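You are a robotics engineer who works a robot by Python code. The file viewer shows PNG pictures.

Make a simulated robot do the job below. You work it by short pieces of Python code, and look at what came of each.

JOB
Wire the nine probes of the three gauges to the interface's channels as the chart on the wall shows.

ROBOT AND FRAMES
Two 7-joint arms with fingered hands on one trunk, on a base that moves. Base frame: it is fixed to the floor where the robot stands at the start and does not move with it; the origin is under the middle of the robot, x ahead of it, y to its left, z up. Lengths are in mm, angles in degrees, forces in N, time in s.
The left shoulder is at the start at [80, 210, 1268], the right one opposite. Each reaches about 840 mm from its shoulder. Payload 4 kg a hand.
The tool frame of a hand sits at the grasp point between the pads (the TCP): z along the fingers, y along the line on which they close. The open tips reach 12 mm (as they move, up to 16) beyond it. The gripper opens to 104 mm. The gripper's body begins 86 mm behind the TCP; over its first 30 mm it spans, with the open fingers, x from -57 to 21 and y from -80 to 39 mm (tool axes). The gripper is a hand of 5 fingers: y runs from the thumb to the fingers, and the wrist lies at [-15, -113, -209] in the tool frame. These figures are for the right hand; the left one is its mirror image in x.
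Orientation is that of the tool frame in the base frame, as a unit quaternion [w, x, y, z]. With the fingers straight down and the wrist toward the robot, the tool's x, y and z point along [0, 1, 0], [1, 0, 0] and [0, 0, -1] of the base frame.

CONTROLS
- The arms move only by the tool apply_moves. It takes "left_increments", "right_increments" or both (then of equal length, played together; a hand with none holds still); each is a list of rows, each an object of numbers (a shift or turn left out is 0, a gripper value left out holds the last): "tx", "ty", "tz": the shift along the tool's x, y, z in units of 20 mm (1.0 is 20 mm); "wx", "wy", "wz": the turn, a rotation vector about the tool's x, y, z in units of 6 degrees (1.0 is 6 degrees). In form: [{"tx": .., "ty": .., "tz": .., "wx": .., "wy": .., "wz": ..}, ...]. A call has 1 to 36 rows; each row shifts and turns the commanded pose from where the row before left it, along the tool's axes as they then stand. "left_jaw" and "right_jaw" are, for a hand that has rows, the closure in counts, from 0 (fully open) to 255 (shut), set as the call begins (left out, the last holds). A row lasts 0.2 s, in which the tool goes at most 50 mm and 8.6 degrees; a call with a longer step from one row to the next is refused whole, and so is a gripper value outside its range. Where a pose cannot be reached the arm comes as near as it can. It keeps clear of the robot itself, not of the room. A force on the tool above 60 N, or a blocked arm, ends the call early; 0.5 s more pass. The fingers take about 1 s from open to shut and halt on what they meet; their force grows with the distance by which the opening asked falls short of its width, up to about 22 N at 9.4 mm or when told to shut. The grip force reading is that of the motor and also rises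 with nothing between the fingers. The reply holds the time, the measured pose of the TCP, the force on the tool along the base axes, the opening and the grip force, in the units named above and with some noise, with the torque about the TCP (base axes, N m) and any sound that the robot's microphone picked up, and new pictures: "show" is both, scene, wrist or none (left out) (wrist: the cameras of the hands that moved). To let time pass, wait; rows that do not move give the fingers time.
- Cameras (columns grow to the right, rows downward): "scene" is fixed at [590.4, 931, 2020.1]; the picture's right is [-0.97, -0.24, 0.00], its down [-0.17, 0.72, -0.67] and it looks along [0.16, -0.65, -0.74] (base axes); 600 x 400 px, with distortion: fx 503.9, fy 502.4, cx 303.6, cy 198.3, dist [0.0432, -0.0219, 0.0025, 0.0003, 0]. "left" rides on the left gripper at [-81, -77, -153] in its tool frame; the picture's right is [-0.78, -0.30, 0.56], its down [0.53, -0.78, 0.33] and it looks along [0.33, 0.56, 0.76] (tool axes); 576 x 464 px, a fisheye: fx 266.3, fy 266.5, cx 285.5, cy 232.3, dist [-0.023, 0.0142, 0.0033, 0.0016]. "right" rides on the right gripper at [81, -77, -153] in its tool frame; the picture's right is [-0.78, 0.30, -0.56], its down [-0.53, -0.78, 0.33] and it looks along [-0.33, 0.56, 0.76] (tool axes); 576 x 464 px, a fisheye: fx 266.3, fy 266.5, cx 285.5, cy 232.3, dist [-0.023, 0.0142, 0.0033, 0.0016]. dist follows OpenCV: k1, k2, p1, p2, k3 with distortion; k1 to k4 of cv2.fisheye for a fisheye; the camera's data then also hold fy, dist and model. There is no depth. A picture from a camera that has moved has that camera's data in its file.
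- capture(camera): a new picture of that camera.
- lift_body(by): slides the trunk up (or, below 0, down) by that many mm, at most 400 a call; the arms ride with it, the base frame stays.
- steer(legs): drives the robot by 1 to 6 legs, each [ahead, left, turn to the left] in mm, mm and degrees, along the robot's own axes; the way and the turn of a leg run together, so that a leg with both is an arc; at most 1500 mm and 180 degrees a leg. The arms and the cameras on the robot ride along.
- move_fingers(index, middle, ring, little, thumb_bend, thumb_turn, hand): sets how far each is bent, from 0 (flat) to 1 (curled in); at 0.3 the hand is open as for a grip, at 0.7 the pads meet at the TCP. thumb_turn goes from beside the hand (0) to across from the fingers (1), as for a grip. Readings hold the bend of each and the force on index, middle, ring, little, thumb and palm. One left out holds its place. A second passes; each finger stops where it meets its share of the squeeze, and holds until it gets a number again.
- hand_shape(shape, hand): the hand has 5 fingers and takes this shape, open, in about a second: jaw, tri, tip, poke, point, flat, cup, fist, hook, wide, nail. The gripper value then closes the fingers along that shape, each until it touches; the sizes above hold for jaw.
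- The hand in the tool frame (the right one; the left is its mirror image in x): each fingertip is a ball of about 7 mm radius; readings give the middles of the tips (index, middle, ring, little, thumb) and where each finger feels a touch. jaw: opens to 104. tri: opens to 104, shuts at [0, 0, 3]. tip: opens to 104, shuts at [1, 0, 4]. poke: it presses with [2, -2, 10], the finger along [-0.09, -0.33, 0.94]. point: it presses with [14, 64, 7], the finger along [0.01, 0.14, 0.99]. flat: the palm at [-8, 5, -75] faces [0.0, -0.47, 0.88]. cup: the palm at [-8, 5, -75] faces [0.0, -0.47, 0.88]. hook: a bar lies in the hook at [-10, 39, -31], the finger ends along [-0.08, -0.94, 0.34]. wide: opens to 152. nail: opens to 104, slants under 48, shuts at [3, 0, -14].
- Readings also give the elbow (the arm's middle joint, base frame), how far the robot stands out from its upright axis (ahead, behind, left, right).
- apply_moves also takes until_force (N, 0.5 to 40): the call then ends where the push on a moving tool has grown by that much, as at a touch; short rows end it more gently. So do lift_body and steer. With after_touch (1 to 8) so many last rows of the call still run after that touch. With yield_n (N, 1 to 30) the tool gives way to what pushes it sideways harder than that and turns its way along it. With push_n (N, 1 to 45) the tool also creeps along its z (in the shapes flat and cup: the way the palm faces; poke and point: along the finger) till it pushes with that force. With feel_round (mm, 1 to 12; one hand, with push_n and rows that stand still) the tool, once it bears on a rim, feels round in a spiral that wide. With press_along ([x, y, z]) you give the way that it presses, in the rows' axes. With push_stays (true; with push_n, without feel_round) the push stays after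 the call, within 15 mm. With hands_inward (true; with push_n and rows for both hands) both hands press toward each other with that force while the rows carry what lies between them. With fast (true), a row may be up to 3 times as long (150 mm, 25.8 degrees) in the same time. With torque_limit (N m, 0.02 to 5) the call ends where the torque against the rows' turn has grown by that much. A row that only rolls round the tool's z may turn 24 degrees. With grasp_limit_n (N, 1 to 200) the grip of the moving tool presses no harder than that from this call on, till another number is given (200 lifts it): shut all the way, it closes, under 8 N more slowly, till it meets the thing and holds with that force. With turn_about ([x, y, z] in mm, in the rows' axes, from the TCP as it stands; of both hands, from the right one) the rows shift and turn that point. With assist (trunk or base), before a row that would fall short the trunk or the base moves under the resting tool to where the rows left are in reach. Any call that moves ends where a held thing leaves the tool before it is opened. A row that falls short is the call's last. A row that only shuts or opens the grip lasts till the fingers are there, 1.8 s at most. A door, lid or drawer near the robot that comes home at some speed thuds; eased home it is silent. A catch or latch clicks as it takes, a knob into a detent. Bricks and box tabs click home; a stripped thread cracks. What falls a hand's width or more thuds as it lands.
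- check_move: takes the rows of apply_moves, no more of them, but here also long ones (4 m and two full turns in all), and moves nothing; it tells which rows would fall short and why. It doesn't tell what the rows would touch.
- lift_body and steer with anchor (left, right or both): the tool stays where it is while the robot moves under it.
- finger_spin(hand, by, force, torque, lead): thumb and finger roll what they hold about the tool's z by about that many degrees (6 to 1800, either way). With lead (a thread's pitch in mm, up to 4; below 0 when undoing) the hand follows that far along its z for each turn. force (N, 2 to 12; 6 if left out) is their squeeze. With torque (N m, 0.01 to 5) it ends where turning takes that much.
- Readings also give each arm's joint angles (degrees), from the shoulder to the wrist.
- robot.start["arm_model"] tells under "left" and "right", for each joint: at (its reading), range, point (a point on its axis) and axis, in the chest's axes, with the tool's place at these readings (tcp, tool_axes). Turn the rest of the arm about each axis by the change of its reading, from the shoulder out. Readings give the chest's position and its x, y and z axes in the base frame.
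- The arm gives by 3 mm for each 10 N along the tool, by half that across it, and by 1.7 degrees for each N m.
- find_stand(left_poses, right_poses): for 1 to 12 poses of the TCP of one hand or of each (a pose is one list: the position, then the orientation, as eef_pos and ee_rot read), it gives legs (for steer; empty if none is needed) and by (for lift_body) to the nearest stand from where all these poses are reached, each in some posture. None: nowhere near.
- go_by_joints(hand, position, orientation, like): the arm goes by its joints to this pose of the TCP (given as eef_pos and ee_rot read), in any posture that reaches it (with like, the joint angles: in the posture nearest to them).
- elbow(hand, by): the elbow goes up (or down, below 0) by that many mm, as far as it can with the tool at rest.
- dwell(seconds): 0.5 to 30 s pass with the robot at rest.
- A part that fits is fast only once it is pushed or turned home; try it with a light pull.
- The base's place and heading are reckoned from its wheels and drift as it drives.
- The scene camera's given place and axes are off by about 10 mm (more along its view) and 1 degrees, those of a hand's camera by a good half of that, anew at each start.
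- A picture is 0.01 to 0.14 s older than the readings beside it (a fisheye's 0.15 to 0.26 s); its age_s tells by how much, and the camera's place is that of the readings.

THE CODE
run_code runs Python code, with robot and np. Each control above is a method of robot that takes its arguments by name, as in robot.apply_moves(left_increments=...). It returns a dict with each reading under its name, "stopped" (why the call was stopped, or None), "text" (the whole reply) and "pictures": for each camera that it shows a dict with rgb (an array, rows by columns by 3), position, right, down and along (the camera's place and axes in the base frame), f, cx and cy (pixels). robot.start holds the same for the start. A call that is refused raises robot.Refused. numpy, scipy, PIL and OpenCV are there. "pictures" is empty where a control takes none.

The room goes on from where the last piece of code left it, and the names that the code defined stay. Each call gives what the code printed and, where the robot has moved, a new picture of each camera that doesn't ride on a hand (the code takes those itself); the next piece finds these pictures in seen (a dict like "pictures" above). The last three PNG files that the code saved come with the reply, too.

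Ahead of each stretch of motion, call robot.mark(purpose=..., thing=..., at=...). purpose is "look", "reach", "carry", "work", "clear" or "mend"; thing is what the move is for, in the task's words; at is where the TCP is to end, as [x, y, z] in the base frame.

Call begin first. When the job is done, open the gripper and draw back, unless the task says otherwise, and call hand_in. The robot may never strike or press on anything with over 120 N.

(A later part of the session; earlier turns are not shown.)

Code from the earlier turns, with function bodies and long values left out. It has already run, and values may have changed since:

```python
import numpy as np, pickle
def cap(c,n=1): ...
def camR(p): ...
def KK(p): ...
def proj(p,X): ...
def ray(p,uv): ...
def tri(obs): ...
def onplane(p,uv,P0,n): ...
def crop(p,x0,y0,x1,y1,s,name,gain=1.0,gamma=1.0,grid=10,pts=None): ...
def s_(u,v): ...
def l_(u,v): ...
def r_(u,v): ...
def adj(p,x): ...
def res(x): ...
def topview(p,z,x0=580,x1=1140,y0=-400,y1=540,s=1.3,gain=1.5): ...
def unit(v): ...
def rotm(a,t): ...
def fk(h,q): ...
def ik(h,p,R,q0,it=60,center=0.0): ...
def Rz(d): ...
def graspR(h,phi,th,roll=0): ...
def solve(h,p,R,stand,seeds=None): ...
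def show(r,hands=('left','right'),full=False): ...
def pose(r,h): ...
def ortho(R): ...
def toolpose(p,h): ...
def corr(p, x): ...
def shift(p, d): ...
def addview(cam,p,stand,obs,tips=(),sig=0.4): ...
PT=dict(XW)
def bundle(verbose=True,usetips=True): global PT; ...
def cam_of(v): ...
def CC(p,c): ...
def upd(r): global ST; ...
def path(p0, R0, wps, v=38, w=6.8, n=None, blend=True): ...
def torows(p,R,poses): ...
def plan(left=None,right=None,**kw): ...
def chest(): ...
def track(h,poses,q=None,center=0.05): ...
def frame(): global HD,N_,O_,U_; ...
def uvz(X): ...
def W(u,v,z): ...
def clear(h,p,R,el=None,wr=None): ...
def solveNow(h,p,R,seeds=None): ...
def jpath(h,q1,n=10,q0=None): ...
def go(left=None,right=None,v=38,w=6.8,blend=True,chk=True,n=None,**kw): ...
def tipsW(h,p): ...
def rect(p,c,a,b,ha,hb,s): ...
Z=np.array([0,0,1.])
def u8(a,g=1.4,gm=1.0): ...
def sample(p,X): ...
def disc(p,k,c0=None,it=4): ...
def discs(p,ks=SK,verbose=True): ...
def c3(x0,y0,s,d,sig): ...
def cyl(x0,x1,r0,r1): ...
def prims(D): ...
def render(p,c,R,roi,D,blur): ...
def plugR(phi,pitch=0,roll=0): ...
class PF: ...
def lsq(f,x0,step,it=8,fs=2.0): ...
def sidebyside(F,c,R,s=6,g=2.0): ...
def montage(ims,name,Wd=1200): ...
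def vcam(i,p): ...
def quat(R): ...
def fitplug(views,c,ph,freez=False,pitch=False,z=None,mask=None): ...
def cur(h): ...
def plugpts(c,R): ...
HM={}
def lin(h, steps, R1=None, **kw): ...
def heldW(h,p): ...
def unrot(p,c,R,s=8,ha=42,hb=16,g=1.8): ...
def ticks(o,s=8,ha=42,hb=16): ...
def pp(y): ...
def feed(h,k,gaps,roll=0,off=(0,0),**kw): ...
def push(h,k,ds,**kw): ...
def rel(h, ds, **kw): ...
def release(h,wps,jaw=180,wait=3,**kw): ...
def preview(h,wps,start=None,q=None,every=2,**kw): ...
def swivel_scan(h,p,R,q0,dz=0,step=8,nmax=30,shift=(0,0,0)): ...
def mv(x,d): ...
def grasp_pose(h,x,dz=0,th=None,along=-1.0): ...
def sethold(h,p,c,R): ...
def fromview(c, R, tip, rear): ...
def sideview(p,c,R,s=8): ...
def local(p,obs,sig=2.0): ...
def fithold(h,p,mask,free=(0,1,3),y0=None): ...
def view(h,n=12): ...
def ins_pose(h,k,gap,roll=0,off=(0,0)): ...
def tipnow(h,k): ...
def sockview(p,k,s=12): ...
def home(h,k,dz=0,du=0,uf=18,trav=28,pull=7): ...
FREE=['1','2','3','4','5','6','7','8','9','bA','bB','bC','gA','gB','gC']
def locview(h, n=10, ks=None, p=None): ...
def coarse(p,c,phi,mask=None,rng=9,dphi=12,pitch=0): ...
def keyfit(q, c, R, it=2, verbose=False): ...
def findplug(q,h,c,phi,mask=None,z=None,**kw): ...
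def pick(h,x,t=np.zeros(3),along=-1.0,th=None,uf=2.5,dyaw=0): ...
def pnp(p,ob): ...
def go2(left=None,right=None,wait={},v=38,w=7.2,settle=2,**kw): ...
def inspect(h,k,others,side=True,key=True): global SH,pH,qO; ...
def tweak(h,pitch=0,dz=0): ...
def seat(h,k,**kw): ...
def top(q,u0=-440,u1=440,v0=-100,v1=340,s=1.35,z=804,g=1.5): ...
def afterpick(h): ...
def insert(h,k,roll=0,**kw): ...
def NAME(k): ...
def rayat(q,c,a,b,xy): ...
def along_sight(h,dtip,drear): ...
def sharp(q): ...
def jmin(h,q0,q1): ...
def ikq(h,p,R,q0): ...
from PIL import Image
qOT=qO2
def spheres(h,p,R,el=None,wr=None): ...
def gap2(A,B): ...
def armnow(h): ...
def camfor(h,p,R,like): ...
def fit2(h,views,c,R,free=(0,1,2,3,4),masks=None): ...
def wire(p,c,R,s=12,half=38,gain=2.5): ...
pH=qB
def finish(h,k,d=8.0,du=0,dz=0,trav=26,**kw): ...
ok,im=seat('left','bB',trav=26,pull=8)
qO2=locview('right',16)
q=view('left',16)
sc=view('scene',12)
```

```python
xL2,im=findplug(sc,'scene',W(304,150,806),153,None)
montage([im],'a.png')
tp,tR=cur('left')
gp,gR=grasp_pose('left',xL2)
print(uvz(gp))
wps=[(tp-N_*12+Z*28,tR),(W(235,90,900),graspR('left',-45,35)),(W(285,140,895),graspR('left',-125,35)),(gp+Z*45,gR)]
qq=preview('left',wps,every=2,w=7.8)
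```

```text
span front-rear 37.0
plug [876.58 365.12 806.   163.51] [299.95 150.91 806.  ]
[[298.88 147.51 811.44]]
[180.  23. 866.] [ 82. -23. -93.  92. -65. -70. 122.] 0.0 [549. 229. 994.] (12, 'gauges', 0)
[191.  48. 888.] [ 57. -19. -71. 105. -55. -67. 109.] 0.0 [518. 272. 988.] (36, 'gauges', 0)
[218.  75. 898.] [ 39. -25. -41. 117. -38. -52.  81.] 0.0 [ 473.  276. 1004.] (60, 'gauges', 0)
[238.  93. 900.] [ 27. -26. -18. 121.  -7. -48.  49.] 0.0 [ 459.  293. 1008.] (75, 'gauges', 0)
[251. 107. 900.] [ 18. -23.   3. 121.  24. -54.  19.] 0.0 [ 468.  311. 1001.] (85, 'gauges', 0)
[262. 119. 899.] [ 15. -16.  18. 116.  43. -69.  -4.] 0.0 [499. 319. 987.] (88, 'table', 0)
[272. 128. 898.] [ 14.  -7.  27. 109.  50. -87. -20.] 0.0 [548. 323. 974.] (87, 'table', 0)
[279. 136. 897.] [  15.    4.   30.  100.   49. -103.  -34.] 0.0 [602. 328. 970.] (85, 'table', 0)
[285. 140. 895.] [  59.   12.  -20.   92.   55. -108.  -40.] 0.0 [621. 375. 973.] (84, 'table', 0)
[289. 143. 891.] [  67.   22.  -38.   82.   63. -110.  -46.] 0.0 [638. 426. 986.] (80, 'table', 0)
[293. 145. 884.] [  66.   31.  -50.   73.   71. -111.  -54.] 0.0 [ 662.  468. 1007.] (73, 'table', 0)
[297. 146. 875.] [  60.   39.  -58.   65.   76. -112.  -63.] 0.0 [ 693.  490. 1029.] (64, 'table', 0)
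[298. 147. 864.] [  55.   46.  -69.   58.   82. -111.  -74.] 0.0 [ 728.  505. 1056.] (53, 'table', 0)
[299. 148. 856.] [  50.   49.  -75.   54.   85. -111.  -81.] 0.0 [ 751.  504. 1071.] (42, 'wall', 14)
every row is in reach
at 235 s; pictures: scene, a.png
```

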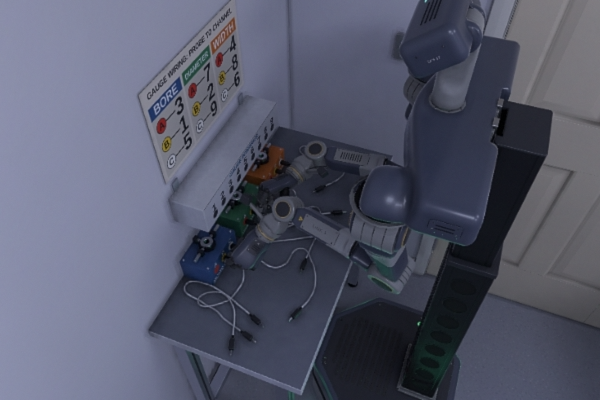

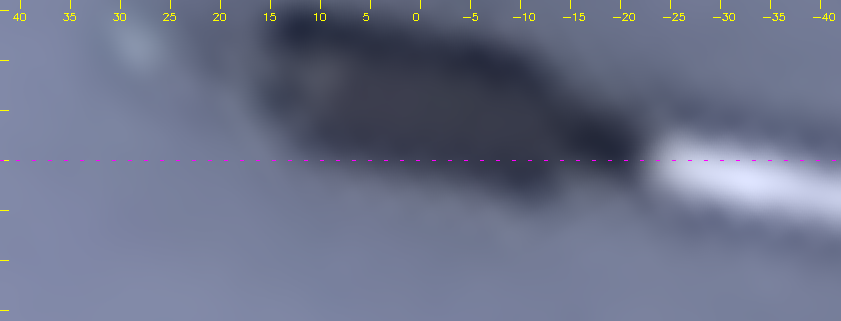

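```python
c,R=fromview(xL2[:3],plugR(xL2[3]),(27.5,-11),(-23,0)); xL2=np.r_[c,np.degrees(np.arctan2(R[1,0],R[0,0])),0]; print(xL2,uvz(c))
gp,gR=grasp_pose('left',xL2)
wps=[(tp-N_*12+Z*28,tR),(W(235,90,900),graspR('left',-45,35)),(W(285,140,895),graspR('left',-125,35)),(gp+Z*40,gR)]
qq=preview('left',wps,every=6,w=8.0)
robot.mark(purpose='reach',thing='loose lead plug for BORE probe A',at=gp.tolist())
Ps=path(tp,tR,wps,w=8.0); print(len(Ps))
r=go2(left=wps,wait={'left':3},w=8.0,settle=2,left_jaw=185)
q=locview('left',12)
Image.fromarray(u8(q['rgb'],1.5,0.8)).resize((1152,928),Image.LANCZOS).save('b.png')
x,im=findplug(q,'left',xL2,xL2[3],HM['left']); montage([im],'a.png')
```

```text
[877.51 370.19 806.   151.22   0.  ] [[305.1 150.6 806. ]]
[180.  23. 866.] [ 82. -23. -93.  92. -65. -70. 122.] 0.0 [549. 229. 994.] (12, 'gauges', 0)
[239.  94. 900.] [ 27. -26. -16. 121.  -5. -48.  47.] 0.0 [ 459.  294. 1008.] (76, 'gauges', 0)
[272. 130. 898.] [ 14.  -5.  28. 108.  50. -89. -22.] 0.0 [554. 323. 973.] (86, 'table', 0)
[291. 143. 891.] [  66.   24.  -40.   80.   65. -111.  -47.] 0.0 [643. 435. 989.] (79, 'table', 0)
[302. 147. 865.] [  53.   48.  -71.   57.   84. -112.  -77.] 0.0 [ 738.  507. 1065.] (51, 'wall', 14)
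[303. 148. 851.] [  45.   53.  -82.   51.   88. -112.  -89.] 0.0 [ 776.  500. 1089.] (26, 'wall', 14)
every row is in reach
28
t 244.5 stopped None
left pos [879.0, 370.0, 851.3] F [0.5, -0.4, -0.6] w 31.3 gf 0.1 ff [0.0, 0.0, 0.0, 0.0, 0.0, 0.0] q [45.6, 50.4, -76.6, 52.5, 82.2, -114.5, -89.1] elb [765.7, 495.2, 1076.2]
    [] rows 33
   err left [-2.22  2.78 -0.25] [-0.28  0.51  0.08]
  span front-rear 38.5
plug [875.18 370.66 806.   150.53] [305.28 152.98 806.  ]
at 245 s; pictures: scene, b.png, a.png
```

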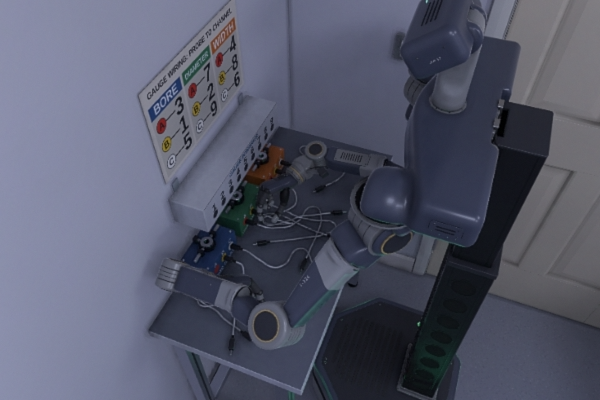

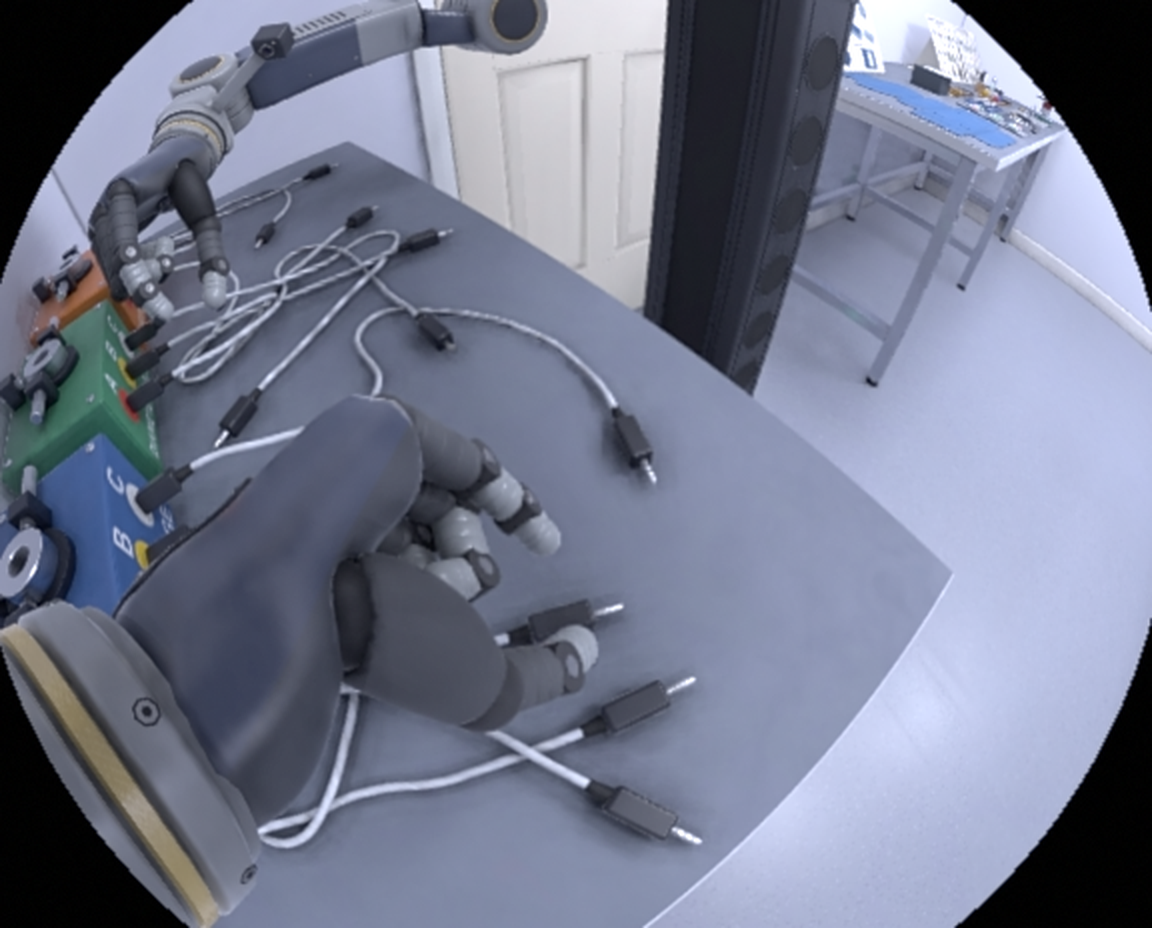

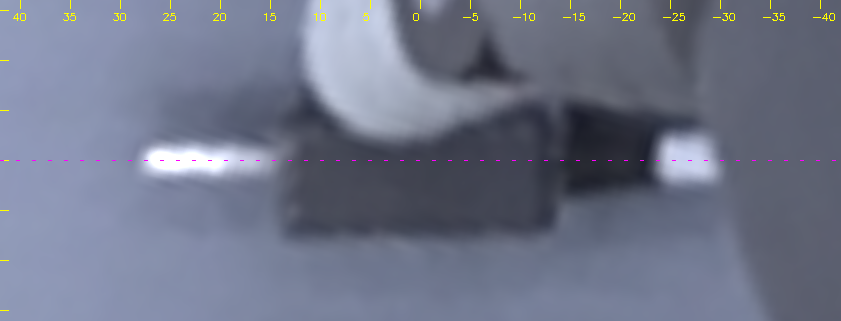

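```python
gp,gR=grasp_pose('left',x); p,R=cur('left')
print(robot.check_move(left_increments=torows(p,R,[(gp+Z*20,gR),(gp-Z*3,gR)]))['text'][:200])
xL2b,im1=findplug(q,'left',W(353,150,806),163,HM['left']); xL1a,im2=findplug(q,'left',W(388,122,806),100,HM['left'])
r=pick('left',x,q['t'])
im=afterpick('left'); montage([im,im1,im2],'a.png')
```

```text
every row is in reach
left fingertips at the last pose, as now bent (base frame): [[864.0, 349.0, 804.0], [909.0, 354.0, 841.0], [926.0, 347.0, 839.0], [938.0, 342.0, 838.0], [888.0, 388.0, 805.0]]
  span front-rear 38.5
plug [881.5  418.63 806.   158.33] [353.66 152.54 806.  ]
  span front-rear 34.2
plug [918.97 448.27 806.    88.65] [387.64 118.96 806.  ]
t 247.3 stopped stopped in row 10 (left hand): the force on the tool changed by as much as was asked; the commanded pose now lies on the row's line, as far along as the tool got
left pos [878.3, 367.0, 812.4] F [-0.5, 0.4, 0.0] w 25.5 gf 6.1 ff [0.0, 0.1, 0.0, 0.0, 0.0, 0.0] q [42.3, 50.3, -81.7, 45.4, 83.8, -108.0, -94.4] elb [777.1, 487.6, 1076.3]
   tcp [877.57 368.12 812.65] last aim [878.   368.48 806.44]
   touch height over aim 1.2038546325928792
t 249.7 stopped None
left pos [878.2, 366.9, 812.5] F [-0.3, 0.7, 0.5] w 11.4 gf 10.3 ff [8.8, 0.0, 0.0, 0.0, 8.9, 0.0] q [42.3, 50.3, -81.7, 45.4, 83.9, -108.0, -94.4] elb [777.1, 487.6, 1076.3]
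   touch [[-1.0, 6.4, 3.7], None, None, None, [0.2, -7.1, 1.8]] tcp [877.66 368.11 812.66]
hold [1.16 0.05 6.5 ] [-0.82 -0.03  0.57]
at 250 s; pictures: scene, a.png
```

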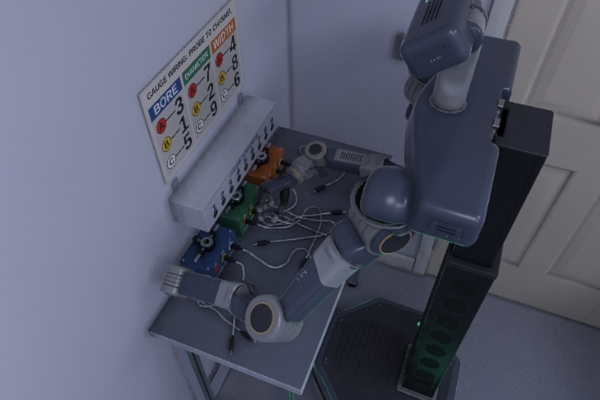

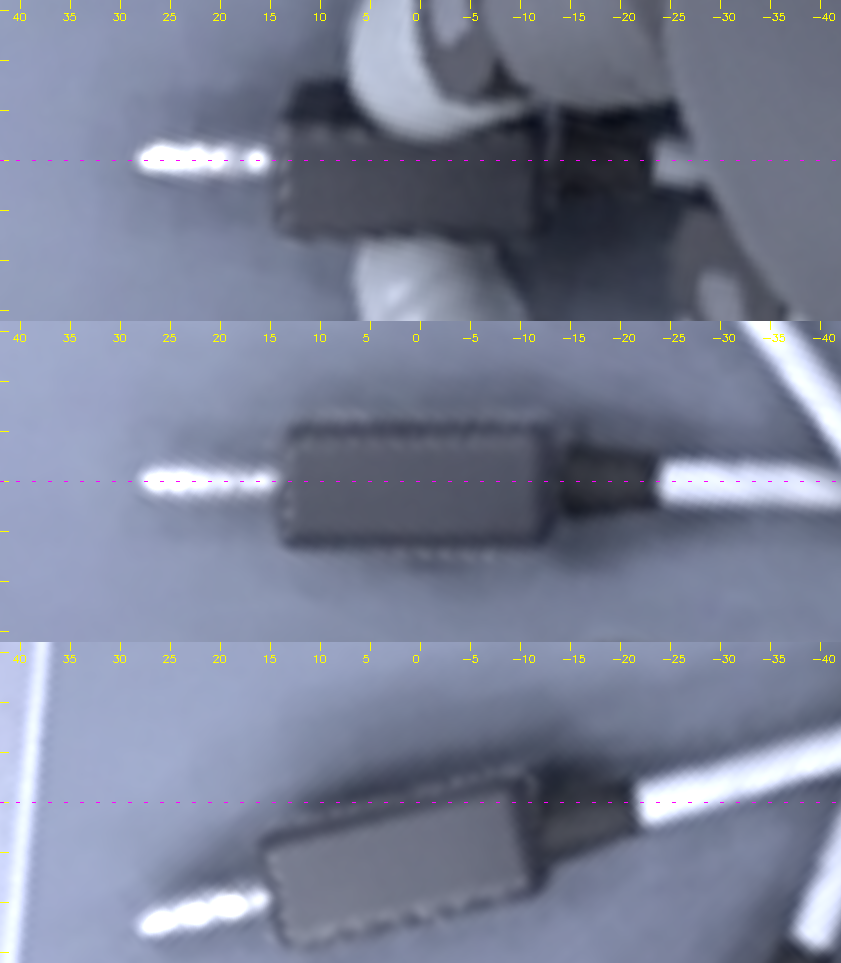

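```python
SH=np.zeros(3); tp,tR=cur('left'); pe,Re=ins_pose('left','bA',14,5)
wps=[(tp+Z*22-N_*6,tR),(W(275,172,846),graspR('left',-155,35)),(W(238,150,852),graspR('left',-85,35)),(W(223,92,851),graspR('left',-25,35,3)),(pe,Re)]
qq=preview('left',wps,every=4,w=7.8); print(len(path(tp,tR,wps,w=7.8)))
robot.mark(purpose='carry',thing='lead plug to '+NAME('bA'),at=pe.tolist())
r=go2(left=wps,w=7.8,settle=3)
inspect('left','bA',['bA'])
```

```text
[303. 155. 832.] [  45.   51.  -83.   50.   85. -110.  -92.] 0.0 [ 770.  496. 1082.] (20, 'table', 0)
[292. 169. 843.] [  63.   46.  -82.   63.   89. -103.  -71.] 0.0 [ 703.  528. 1063.] (32, 'table', 0)
[273. 172. 846.] [ 86.  36. -85.  78.  85. -92. -52.] 0.0 [ 615.  515. 1030.] (35, 'table', 0)
[256. 165. 850.] [ 100.   59. -122.   94.  109.  -44.  -35.] 0.0 [ 572.  601. 1128.] (39, 'table', 0)
[240. 153. 852.] [ 105.   64. -140.  109.   46.  -10.   45.] 0.0 [ 552.  611. 1155.] (41, 'table', 0)
[235. 145. 852.] [ 105.   61. -145.  113.  -13.  -23.  111.] 1.6 [ 553.  605. 1141.] (41, 'table', 0)
[232. 140. 852.] [ 105.   57. -145.  115.  -15.  -32.  115.] 7.0 [ 554.  596. 1125.] (40, 'table', 0)
[230. 134. 852.] [ 105.   53. -145.  116.  -16.  -41.  118.] 10.5 [ 556.  584. 1105.] (40, 'table', 0)
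[228. 126. 852.] [ 104.   48. -145.  116.  -19.  -51.  122.] 11.8 [ 561.  570. 1084.] (40, 'table', 0)
[226. 118. 852.] [  86.   51. -145.  115.  -25.  -67.  146.] 14.5 [ 636.  578. 1094.] (40, 'table', 0)
[224.  99. 851.] [  83.   38. -139.  111.  -23.  -82.  146.] 0.0 [ 635.  534. 1047.] (39, 'table', 0)
[223.  44. 848.] [ 57.   3. -84.  95. -41. -87. 132.] 0.1 [594. 362. 973.] (34, 'gauges', 0)
every row is in reach
29
t 257.2 stopped None
left pos [973.9, 274.5, 847.1] F [0.9, 0.4, 0.7] w 11.0 gf 9.6 ff [7.9, 0.0, 0.0, 0.0, 7.9, 0.0] q [99.8, -64.8, -55.8, 95.1, -97.8, -24.6, 106.1] elb [595.5, 59.5, 1152.7]
    [] rows 32
   err left [-0.27 -2.62  0.38] [0.39 0.18 0.46]
['bA'] hold change [ 1.31  0.1   0.   -0.09  0.    0.  ]
  span front-rear 43.0
   key-vs-model [-2.11  2.1  -0.  ] -4.2
hold [0.08 0.11 7.24] [-0.82 -0.04  0.57]
tip [-2.29 12.67  0.26]
right ['1', '2', '3', '4', '5', '6', 'bA'] local shift n,u,z [ 1.48 -1.06 -0.26] res [-0.1   0.02 -0.04 -0.02  0.05 -0.01  0.07  0.03  0.04  0.07 -0.03 -0.02 -0.1  -0.18]
at 257 s; pictures: scene, a.png
```

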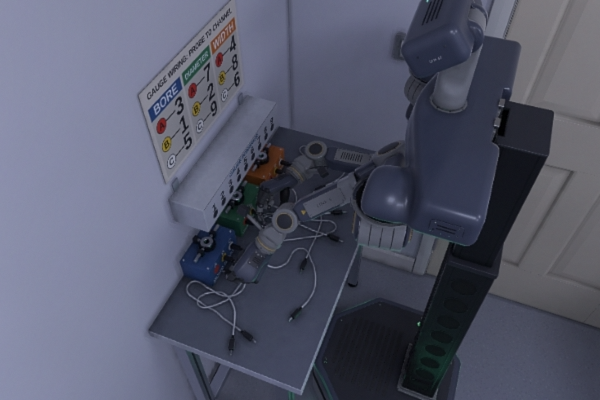

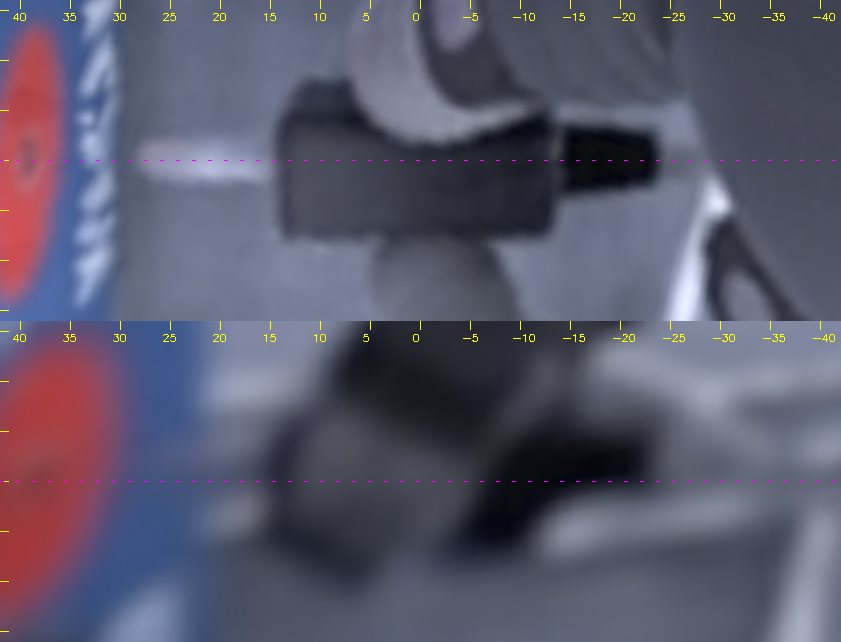

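```python
ob=discs(pH,['bA'],verbose=True); SH=local(pH,ob); print(tipnow('left','bA'))
def near(h,k,roll,gaps=(9,6,4),off=(0,0)):
    global qN,qO
    robot.mark(purpose='work',thing='push the plug into socket '+NAME(k),at=ins_pose(h,k,-13.7,roll)[0].tolist())
    r=feed(h,k,list(gaps)+[gaps[-1]]*2,roll=roll,off=off)
    qN=view(h,16); c,R=heldW(h,qN['src']); qO=locview('left' if h=='right' else 'right',24)
    montage([ticks(unrot(qN,c,R,s=10,g=2.5),10),sideview(qO,c-SH,plugR(HD),10)],'a.png')
near('left','bA',5,off=(0,-0.5))
```

```text
bA [-1.84 -0.   -0.51] R 12.7 res 0.16 n 48 True
local shift n,u,z [-0.02 -1.85 -0.45] res [-0.   -0.02]
[-0.44 12.65  0.7 ]
t 258.3 stopped None
left pos [983.0, 274.3, 846.5] F [-0.2, 0.0, -1.1] w 11.0 gf 10.2 ff [7.9, 0.0, 0.0, 0.0, 7.9, 0.1] q [98.9, -60.4, -59.5, 93.7, -91.6, -28.7, 103.5] elb [587.3, 72.4, 1133.2]
   tcp [982.75 273.65 846.29] last aim [981.86 272.65 846.96]
   tip (u,gap,z) [ 1.03  3.26 -1.25] F n,u,z [-0.2  -0.02 -1.1 ] []
right ['1', '2', '3', '4', '5', '6', 'bA'] local shift n,u,z [ 1.48 -0.86 -0.57] res [-0.1   0.01 -0.05 -0.04  0.09 -0.06  0.05  0.05  0.05  0.11 -0.04 -0.   -0.14 -0.27]
at 258 s; pictures: scene, a.png
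```

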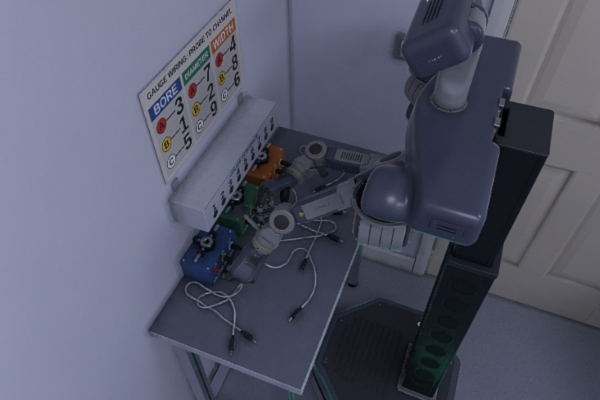

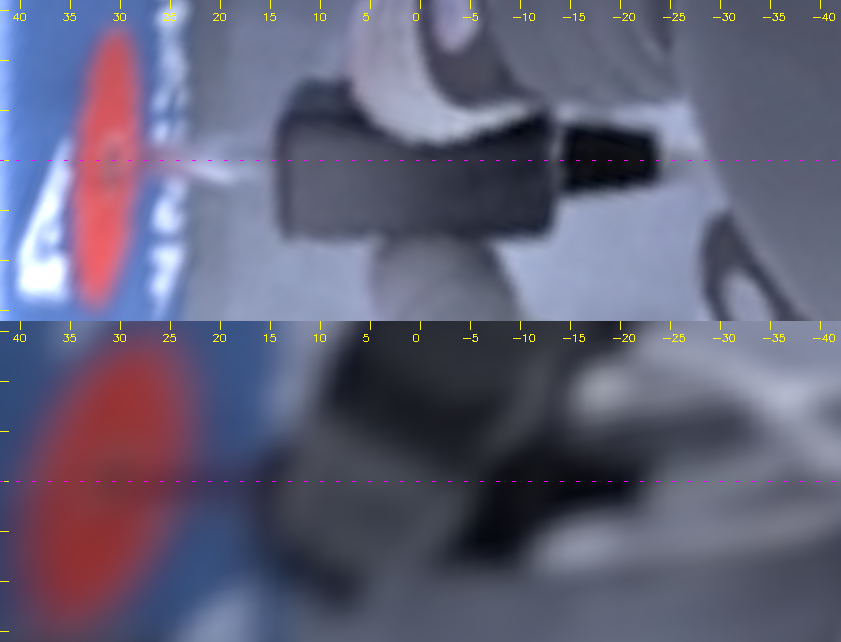

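```python
def finish(h,k,d=8.4,du=0,dz=0,trav=26,gmax=-1.0,**kw):
    n=int(round(d/1.4)); ds=[(d/n,du if i==0 else 0,dz if i==0 else 0) for i in range(n)]
    r=rel(h,ds,until_force=3); g=tipnow(h,k)[1]; print('gap',g); p=view(h,8); ims=[sockview(p,k,10)]
    if g<gmax:
        ok,im=seat(h,k,trav=trav,pull=8,**kw); ims.append(im)
        if ok and k in FREE: FREE.remove(k)
    else: ok=False; print('NOT IN')
    montage(ims,'a.png'); return ok
ok=finish('left','bA',8.4,du=0.2)
```

```text
t 260.0 stopped None
left pos [989.1, 273.5, 845.8] F [-2.3, 1.2, 0.5] w 11.0 gf 18.8 ff [10.7, 0.1, 0.0, 0.0, 10.5, 0.0] q [95.6, -52.2, -66.6, 92.6, -83.9, -38.2, 104.0] elb [573.1, 97.3, 1094.6]
   F n,u,z [-2.43  0.91  0.5 ] tcp [223.03  26.97 846.76] []
gap -4.170480582086415
t 264.2 stopped None
left pos [1004.1, 272.0, 847.7] F [-1.4, 1.6, 2.3] w 11.2 gf 22.0 ff [21.8, 0.0, 0.1, 0.1, 19.6, 0.0] q [96.5, -46.2, -74.0, 90.0, -79.6, -45.1, 105.4] elb [579.4, 117.7, 1070.9]
   F n,u,z [-1.58  1.42  2.3 ] tcp [223.23  12.07 848.39] ['heard: snap']
   tip [  2.21 -19.07   0.82] [-1.55, 1.85, 2.49]
t 265.3 stopped None
left pos [1003.5, 271.8, 847.9] F [5.1, 2.5, 1.2] w 11.1 gf 21.7 ff [22.0, 0.1, 0.0, 0.1, 18.9, 0.0] q [95.8, -46.1, -73.6, 90.4, -79.5, -44.8, 105.7] elb [578.3, 120.2, 1068.8]
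   F n,u,z [4.76 3.1  1.2 ] tcp [224.01  11.67 847.11] []
SNAP
at 265 s; pictures: scene, a.png
```

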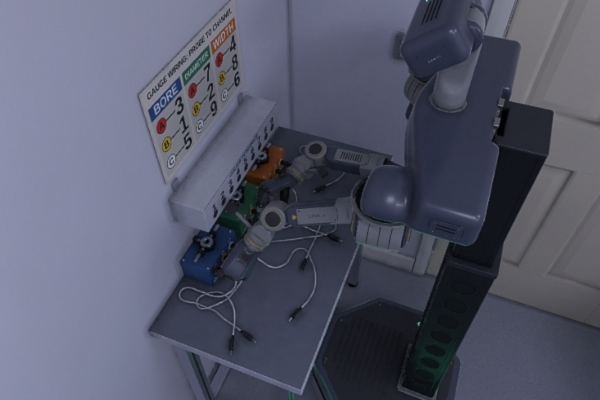

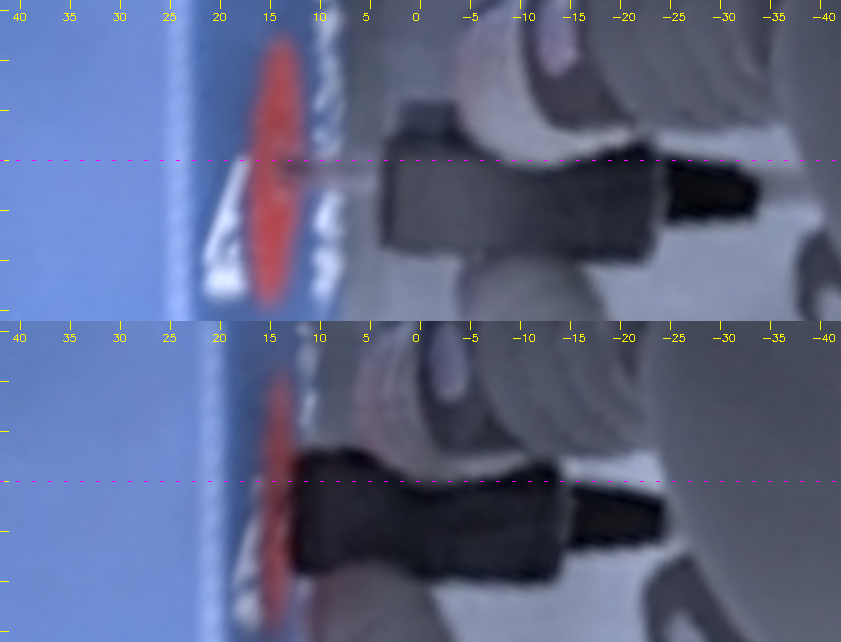

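```python
qR=view('right',16); sc=view('scene',12)
Image.fromarray(top(qR,-150,300,0,330,2.4,g=1.7)).save('a.png')
Image.fromarray(top(sc,-440,440,-100,340,1.4,g=2.2)).save('b.png')
Image.fromarray(top(qOT,-400,250,0,330,1.9,g=1.7)).save('c.png')
```

```text
at 265 s; pictures: a.png, b.png, c.png
```

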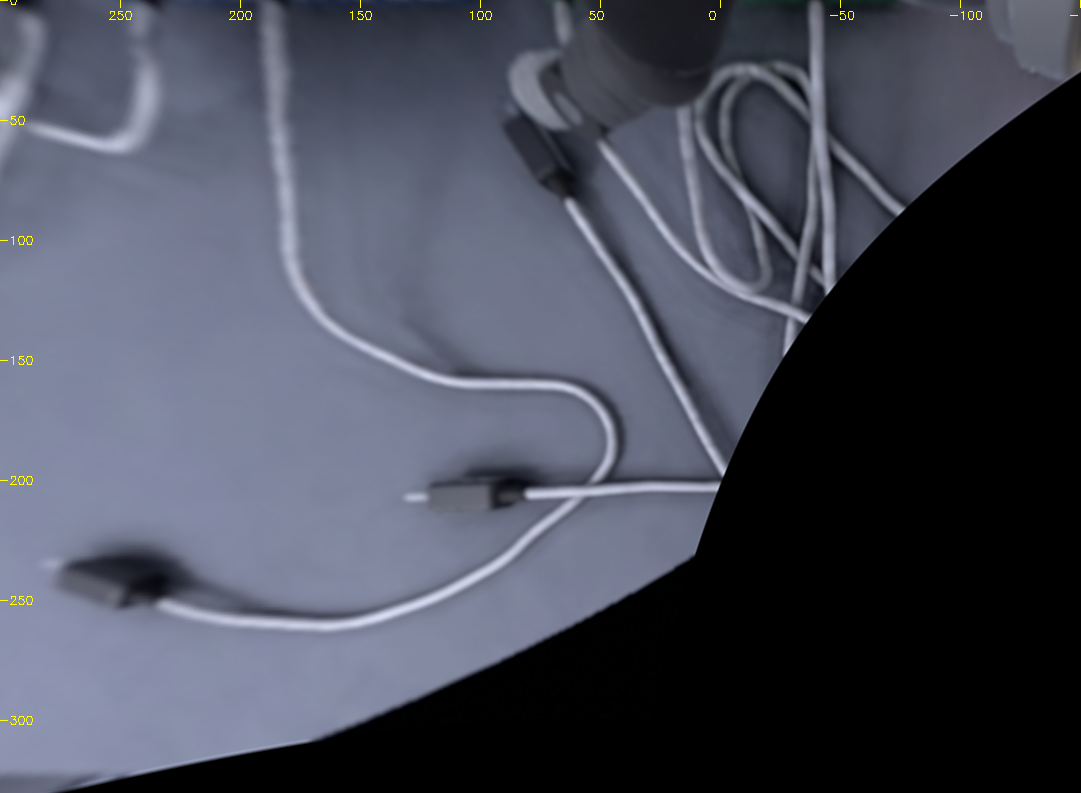

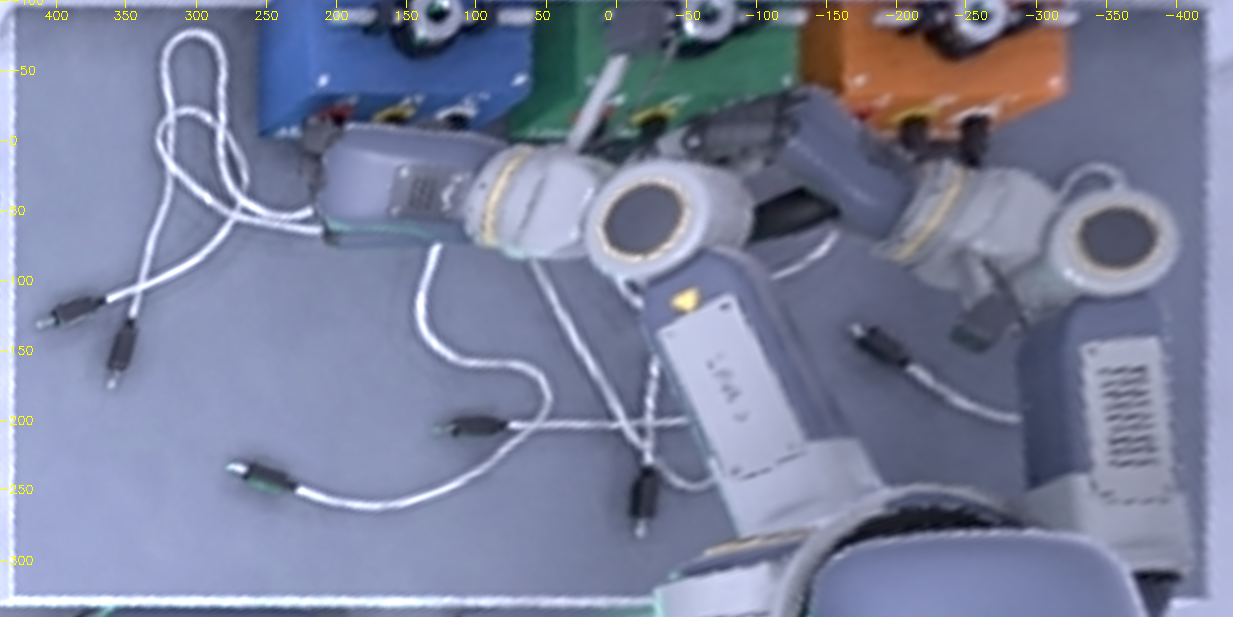

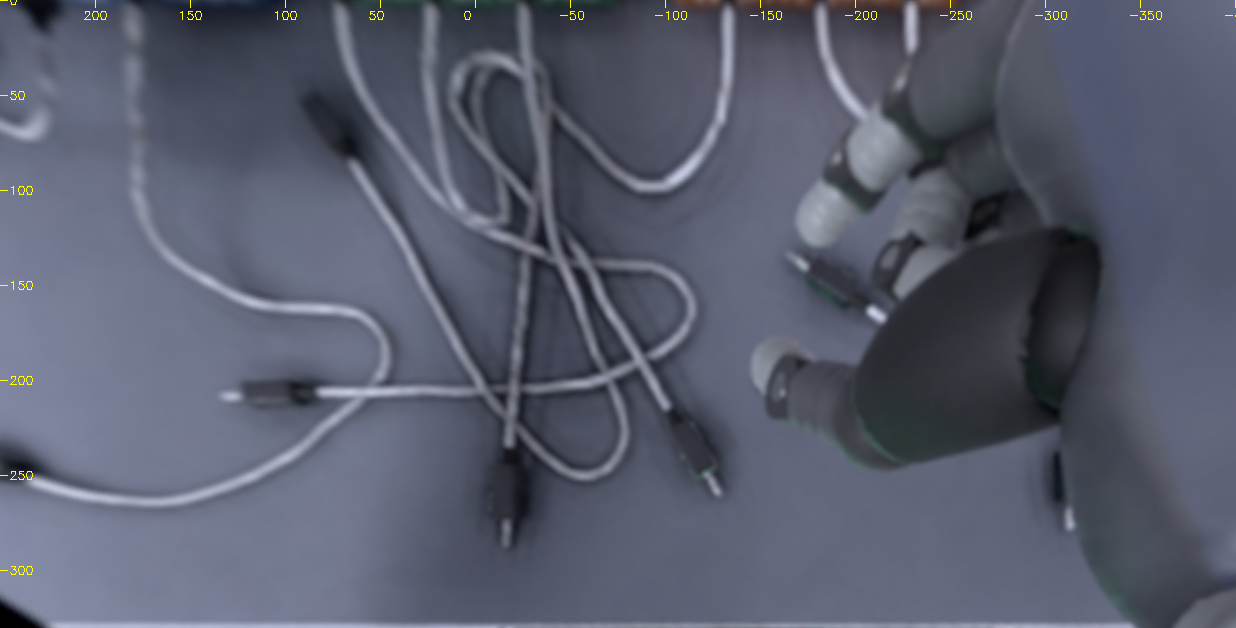

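```python
a=top(qOT,-130,70,170,290,5,g=1.9); b=top(q,-130,70,170,290,5,g=1.3)
montage([a,b],'a.png')
a=top(qOT,-90,50,15,155,5,g=2.2); b=top(qR,-90,50,15,155,5,g=2.2)
Image.fromarray(np.hstack([a,b])).save('b.png')
Image.fromarray(top(q,200,430,-90,190,4,g=1.3)).save('c.png')
```

```text
at 265 s; pictures: a.png, b.png, c.png
```

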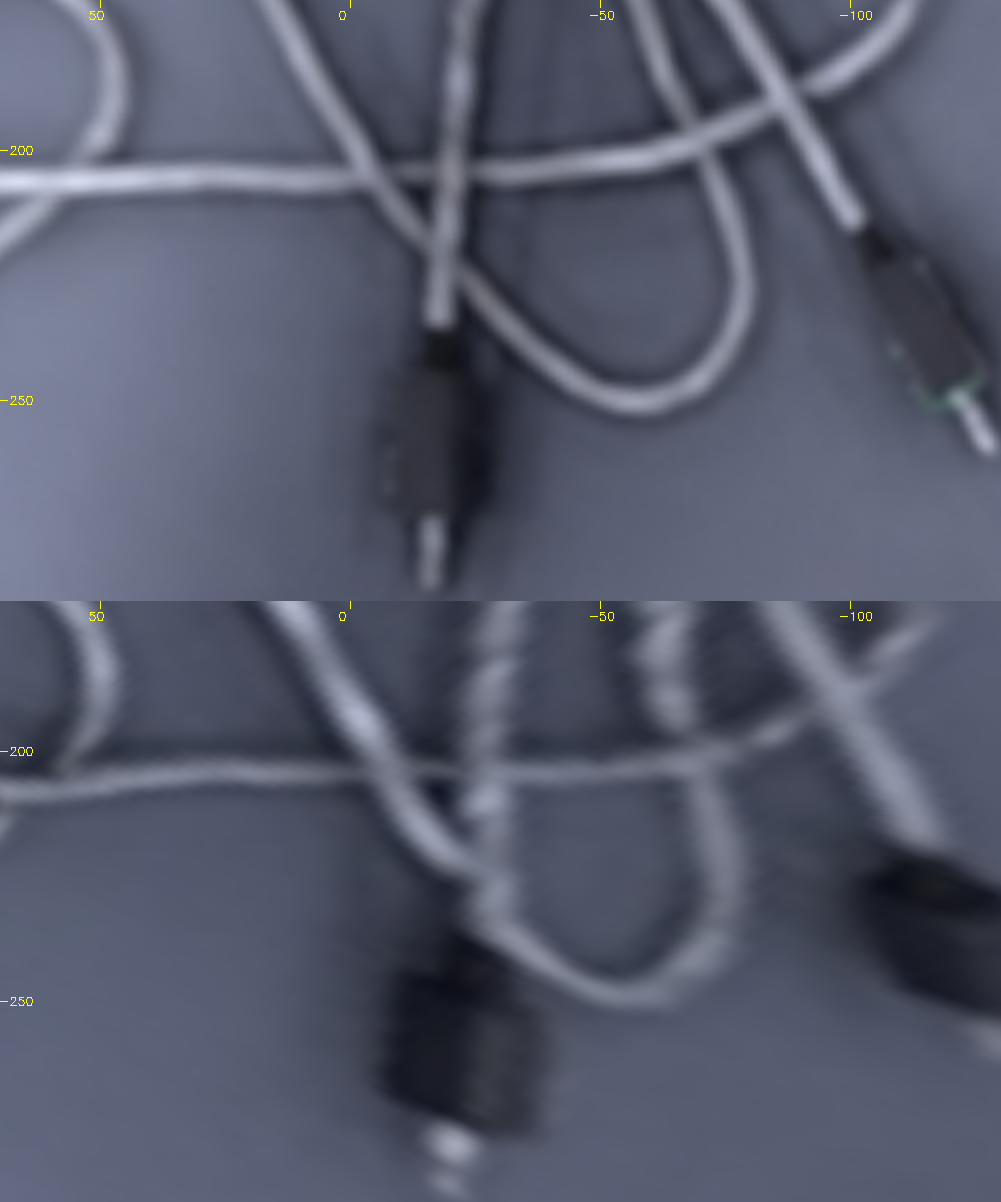

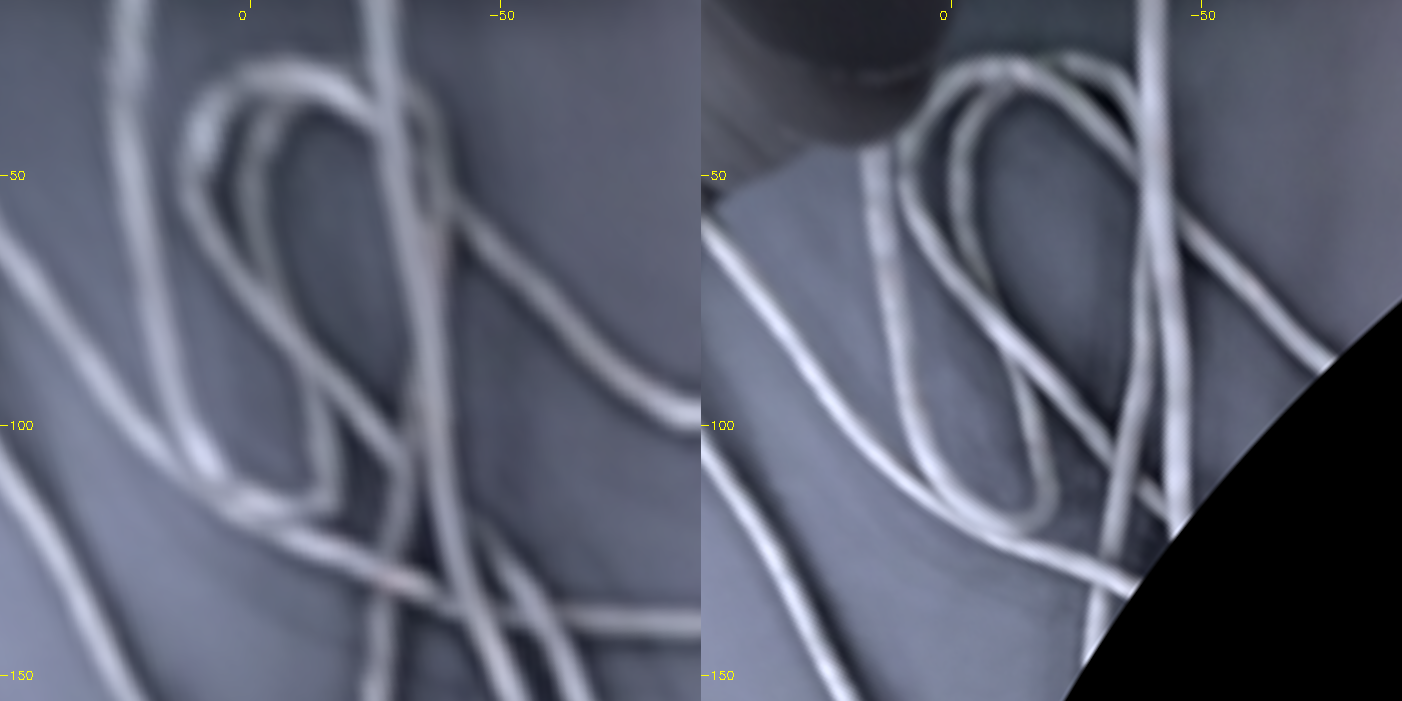

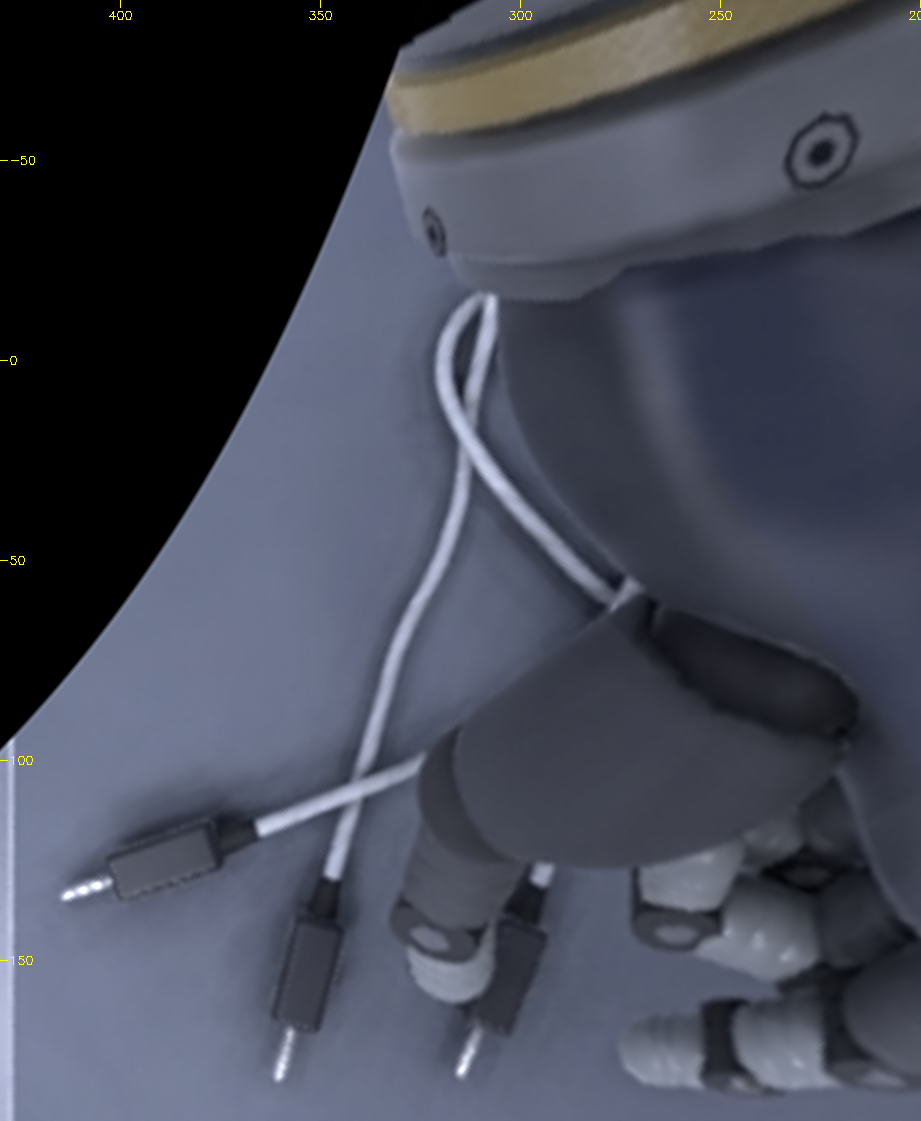

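```python
c,R=fromview(xL1a[:3],plugR(xL1a[3]),(28,12.2),(-21.7,0.5)); xA=np.r_[c,np.degrees(np.arctan2(R[1,0],R[0,0])),0]; print(xA,uvz(c))
tp,tR=cur('left')
for th in (18,25):
    gp,gR=grasp_pose('left',xA,th=th)
    wps=[(tp-N_*14+Z*28,tR),(W(270,90,900),graspR('left',-55,30)),(W(340,130,895),graspR('left',-150,th)),(gp+Z*40,gR)]
    qq=preview('left',wps,every=3,w=8.2); print(len(path(tp,tR,wps,w=8.2)))
    print(ikq('left',gp,gR,qq))
```

```text
[913.06 449.86 806.   101.9    0.  ] [[388.5  125.02 806.  ]]
[224.  20. 865.] [ 93. -43. -77.  94. -75. -50. 104.] 0.0 [ 564.  131. 1057.] (10, 'gauges', 0)
[237.  56. 892.] [ 68. -29. -62. 111. -46. -54.  79.] 0.0 [ 509.  214. 1013.] (43, 'gauges', 0)
[263.  85. 900.] [ 45. -22. -28. 120.  -6. -54.  39.] 0.0 [ 490.  267. 1001.] (70, 'gauges', 0)
[284. 101. 900.] [ 37. -15.  -6. 118.  27. -66.  -0.] 0.0 [516. 293. 986.] (86, 'gauges', 0)
[303. 114. 899.] [ 36.  -3.   5. 109.  42. -86. -27.] 0.0 [569. 320. 973.] (88, 'table', 0)
[321. 124. 897.] [  38.    9.    6.   98.   45. -104.  -47.] 0.0 [624. 351. 972.] (86, 'table', 0)
[336. 129. 896.] [  59.   20.  -23.   87.   52. -111.  -60.] 0.0 [647. 412. 984.] (84, 'table', 0)
[349. 131. 892.] [  68.   36.  -50.   76.   67. -111.  -72.] 0.0 [ 666.  489. 1021.] (80, 'table', 0)
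[361. 132. 885.] [  64.   48.  -67.   66.   78. -111.  -89.] 0.0 [ 703.  531. 1066.] (73, 'table', 0)
[372. 131. 875.] [  58.   57.  -81.   59.   85. -111. -107.] 0.0 [ 744.  544. 1107.] (51, 'wall', 14)
[380. 129. 862.] [  52.   62.  -92.   58.   84. -111. -125.] 0.0 [ 775.  537. 1131.] (34, 'wall', 14)
[386. 125. 852.] [  48.   64. -100.   60.   82. -109. -137.] 0.0 [ 792.  531. 1146.] (35, 'wall', 14)
every row is in reach
34
(array([  45.32,   60.96, -101.62,   53.38,   79.91, -104.26, -140.25]), np.float64(0.01959036034840323))
[224.  20. 865.] [ 93. -43. -77.  94. -75. -50. 104.] 0.0 [ 564.  131. 1057.] (10, 'gauges', 0)
[237.  56. 892.] [ 68. -29. -62. 111. -46. -55.  79.] 0.0 [ 509.  214. 1013.] (43, 'gauges', 0)
[263.  85. 900.] [ 45. -22. -29. 120.  -6. -54.  39.] 0.0 [ 490.  267. 1001.] (70, 'gauges', 0)
[284. 101. 900.] [ 38. -14.  -6. 117.  29. -68.   0.] 0.0 [519. 294. 985.] (85, 'gauges', 0)
[303. 114. 899.] [ 37.  -1.   5. 107.  43. -89. -26.] 0.0 [577. 324. 972.] (88, 'table', 0)
[321. 124. 897.] [  40.   12.    5.   94.   46. -107.  -45.] 0.0 [635. 359. 974.] (86, 'table', 0)
[337. 129. 896.] [  61.   25.  -27.   81.   57. -112.  -56.] 0.0 [656. 431. 992.] (84, 'table', 0)
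[349. 131. 892.] [  66.   40.  -54.   68.   73. -111.  -69.] 0.0 [ 682.  505. 1036.] (81, 'table', 0)
[361. 132. 885.] [  60.   54.  -73.   58.   86. -110.  -87.] 0.0 [ 727.  540. 1090.] (64, 'wall', 14)
[372. 131. 875.] [  52.   60.  -86.   53.   89. -112. -105.] 0.0 [ 768.  536. 1122.] (31, 'wall', 14)
[380. 129. 862.] [  47.   63.  -95.   54.   85. -112. -122.] 0.0 [ 794.  523. 1137.] (20, 'wall', 14)
[385. 125. 852.] [  44.   65. -102.   58.   81. -110. -132.] 0.0 [ 807.  516. 1147.] (28, 'wall', 14)
every row is in reach
34
(array([  40.55,   60.97, -103.54,   50.29,   79.34, -105.47, -135.62]), np.float64(0.022582525130750063))
at 265 s; pictures: scene
```

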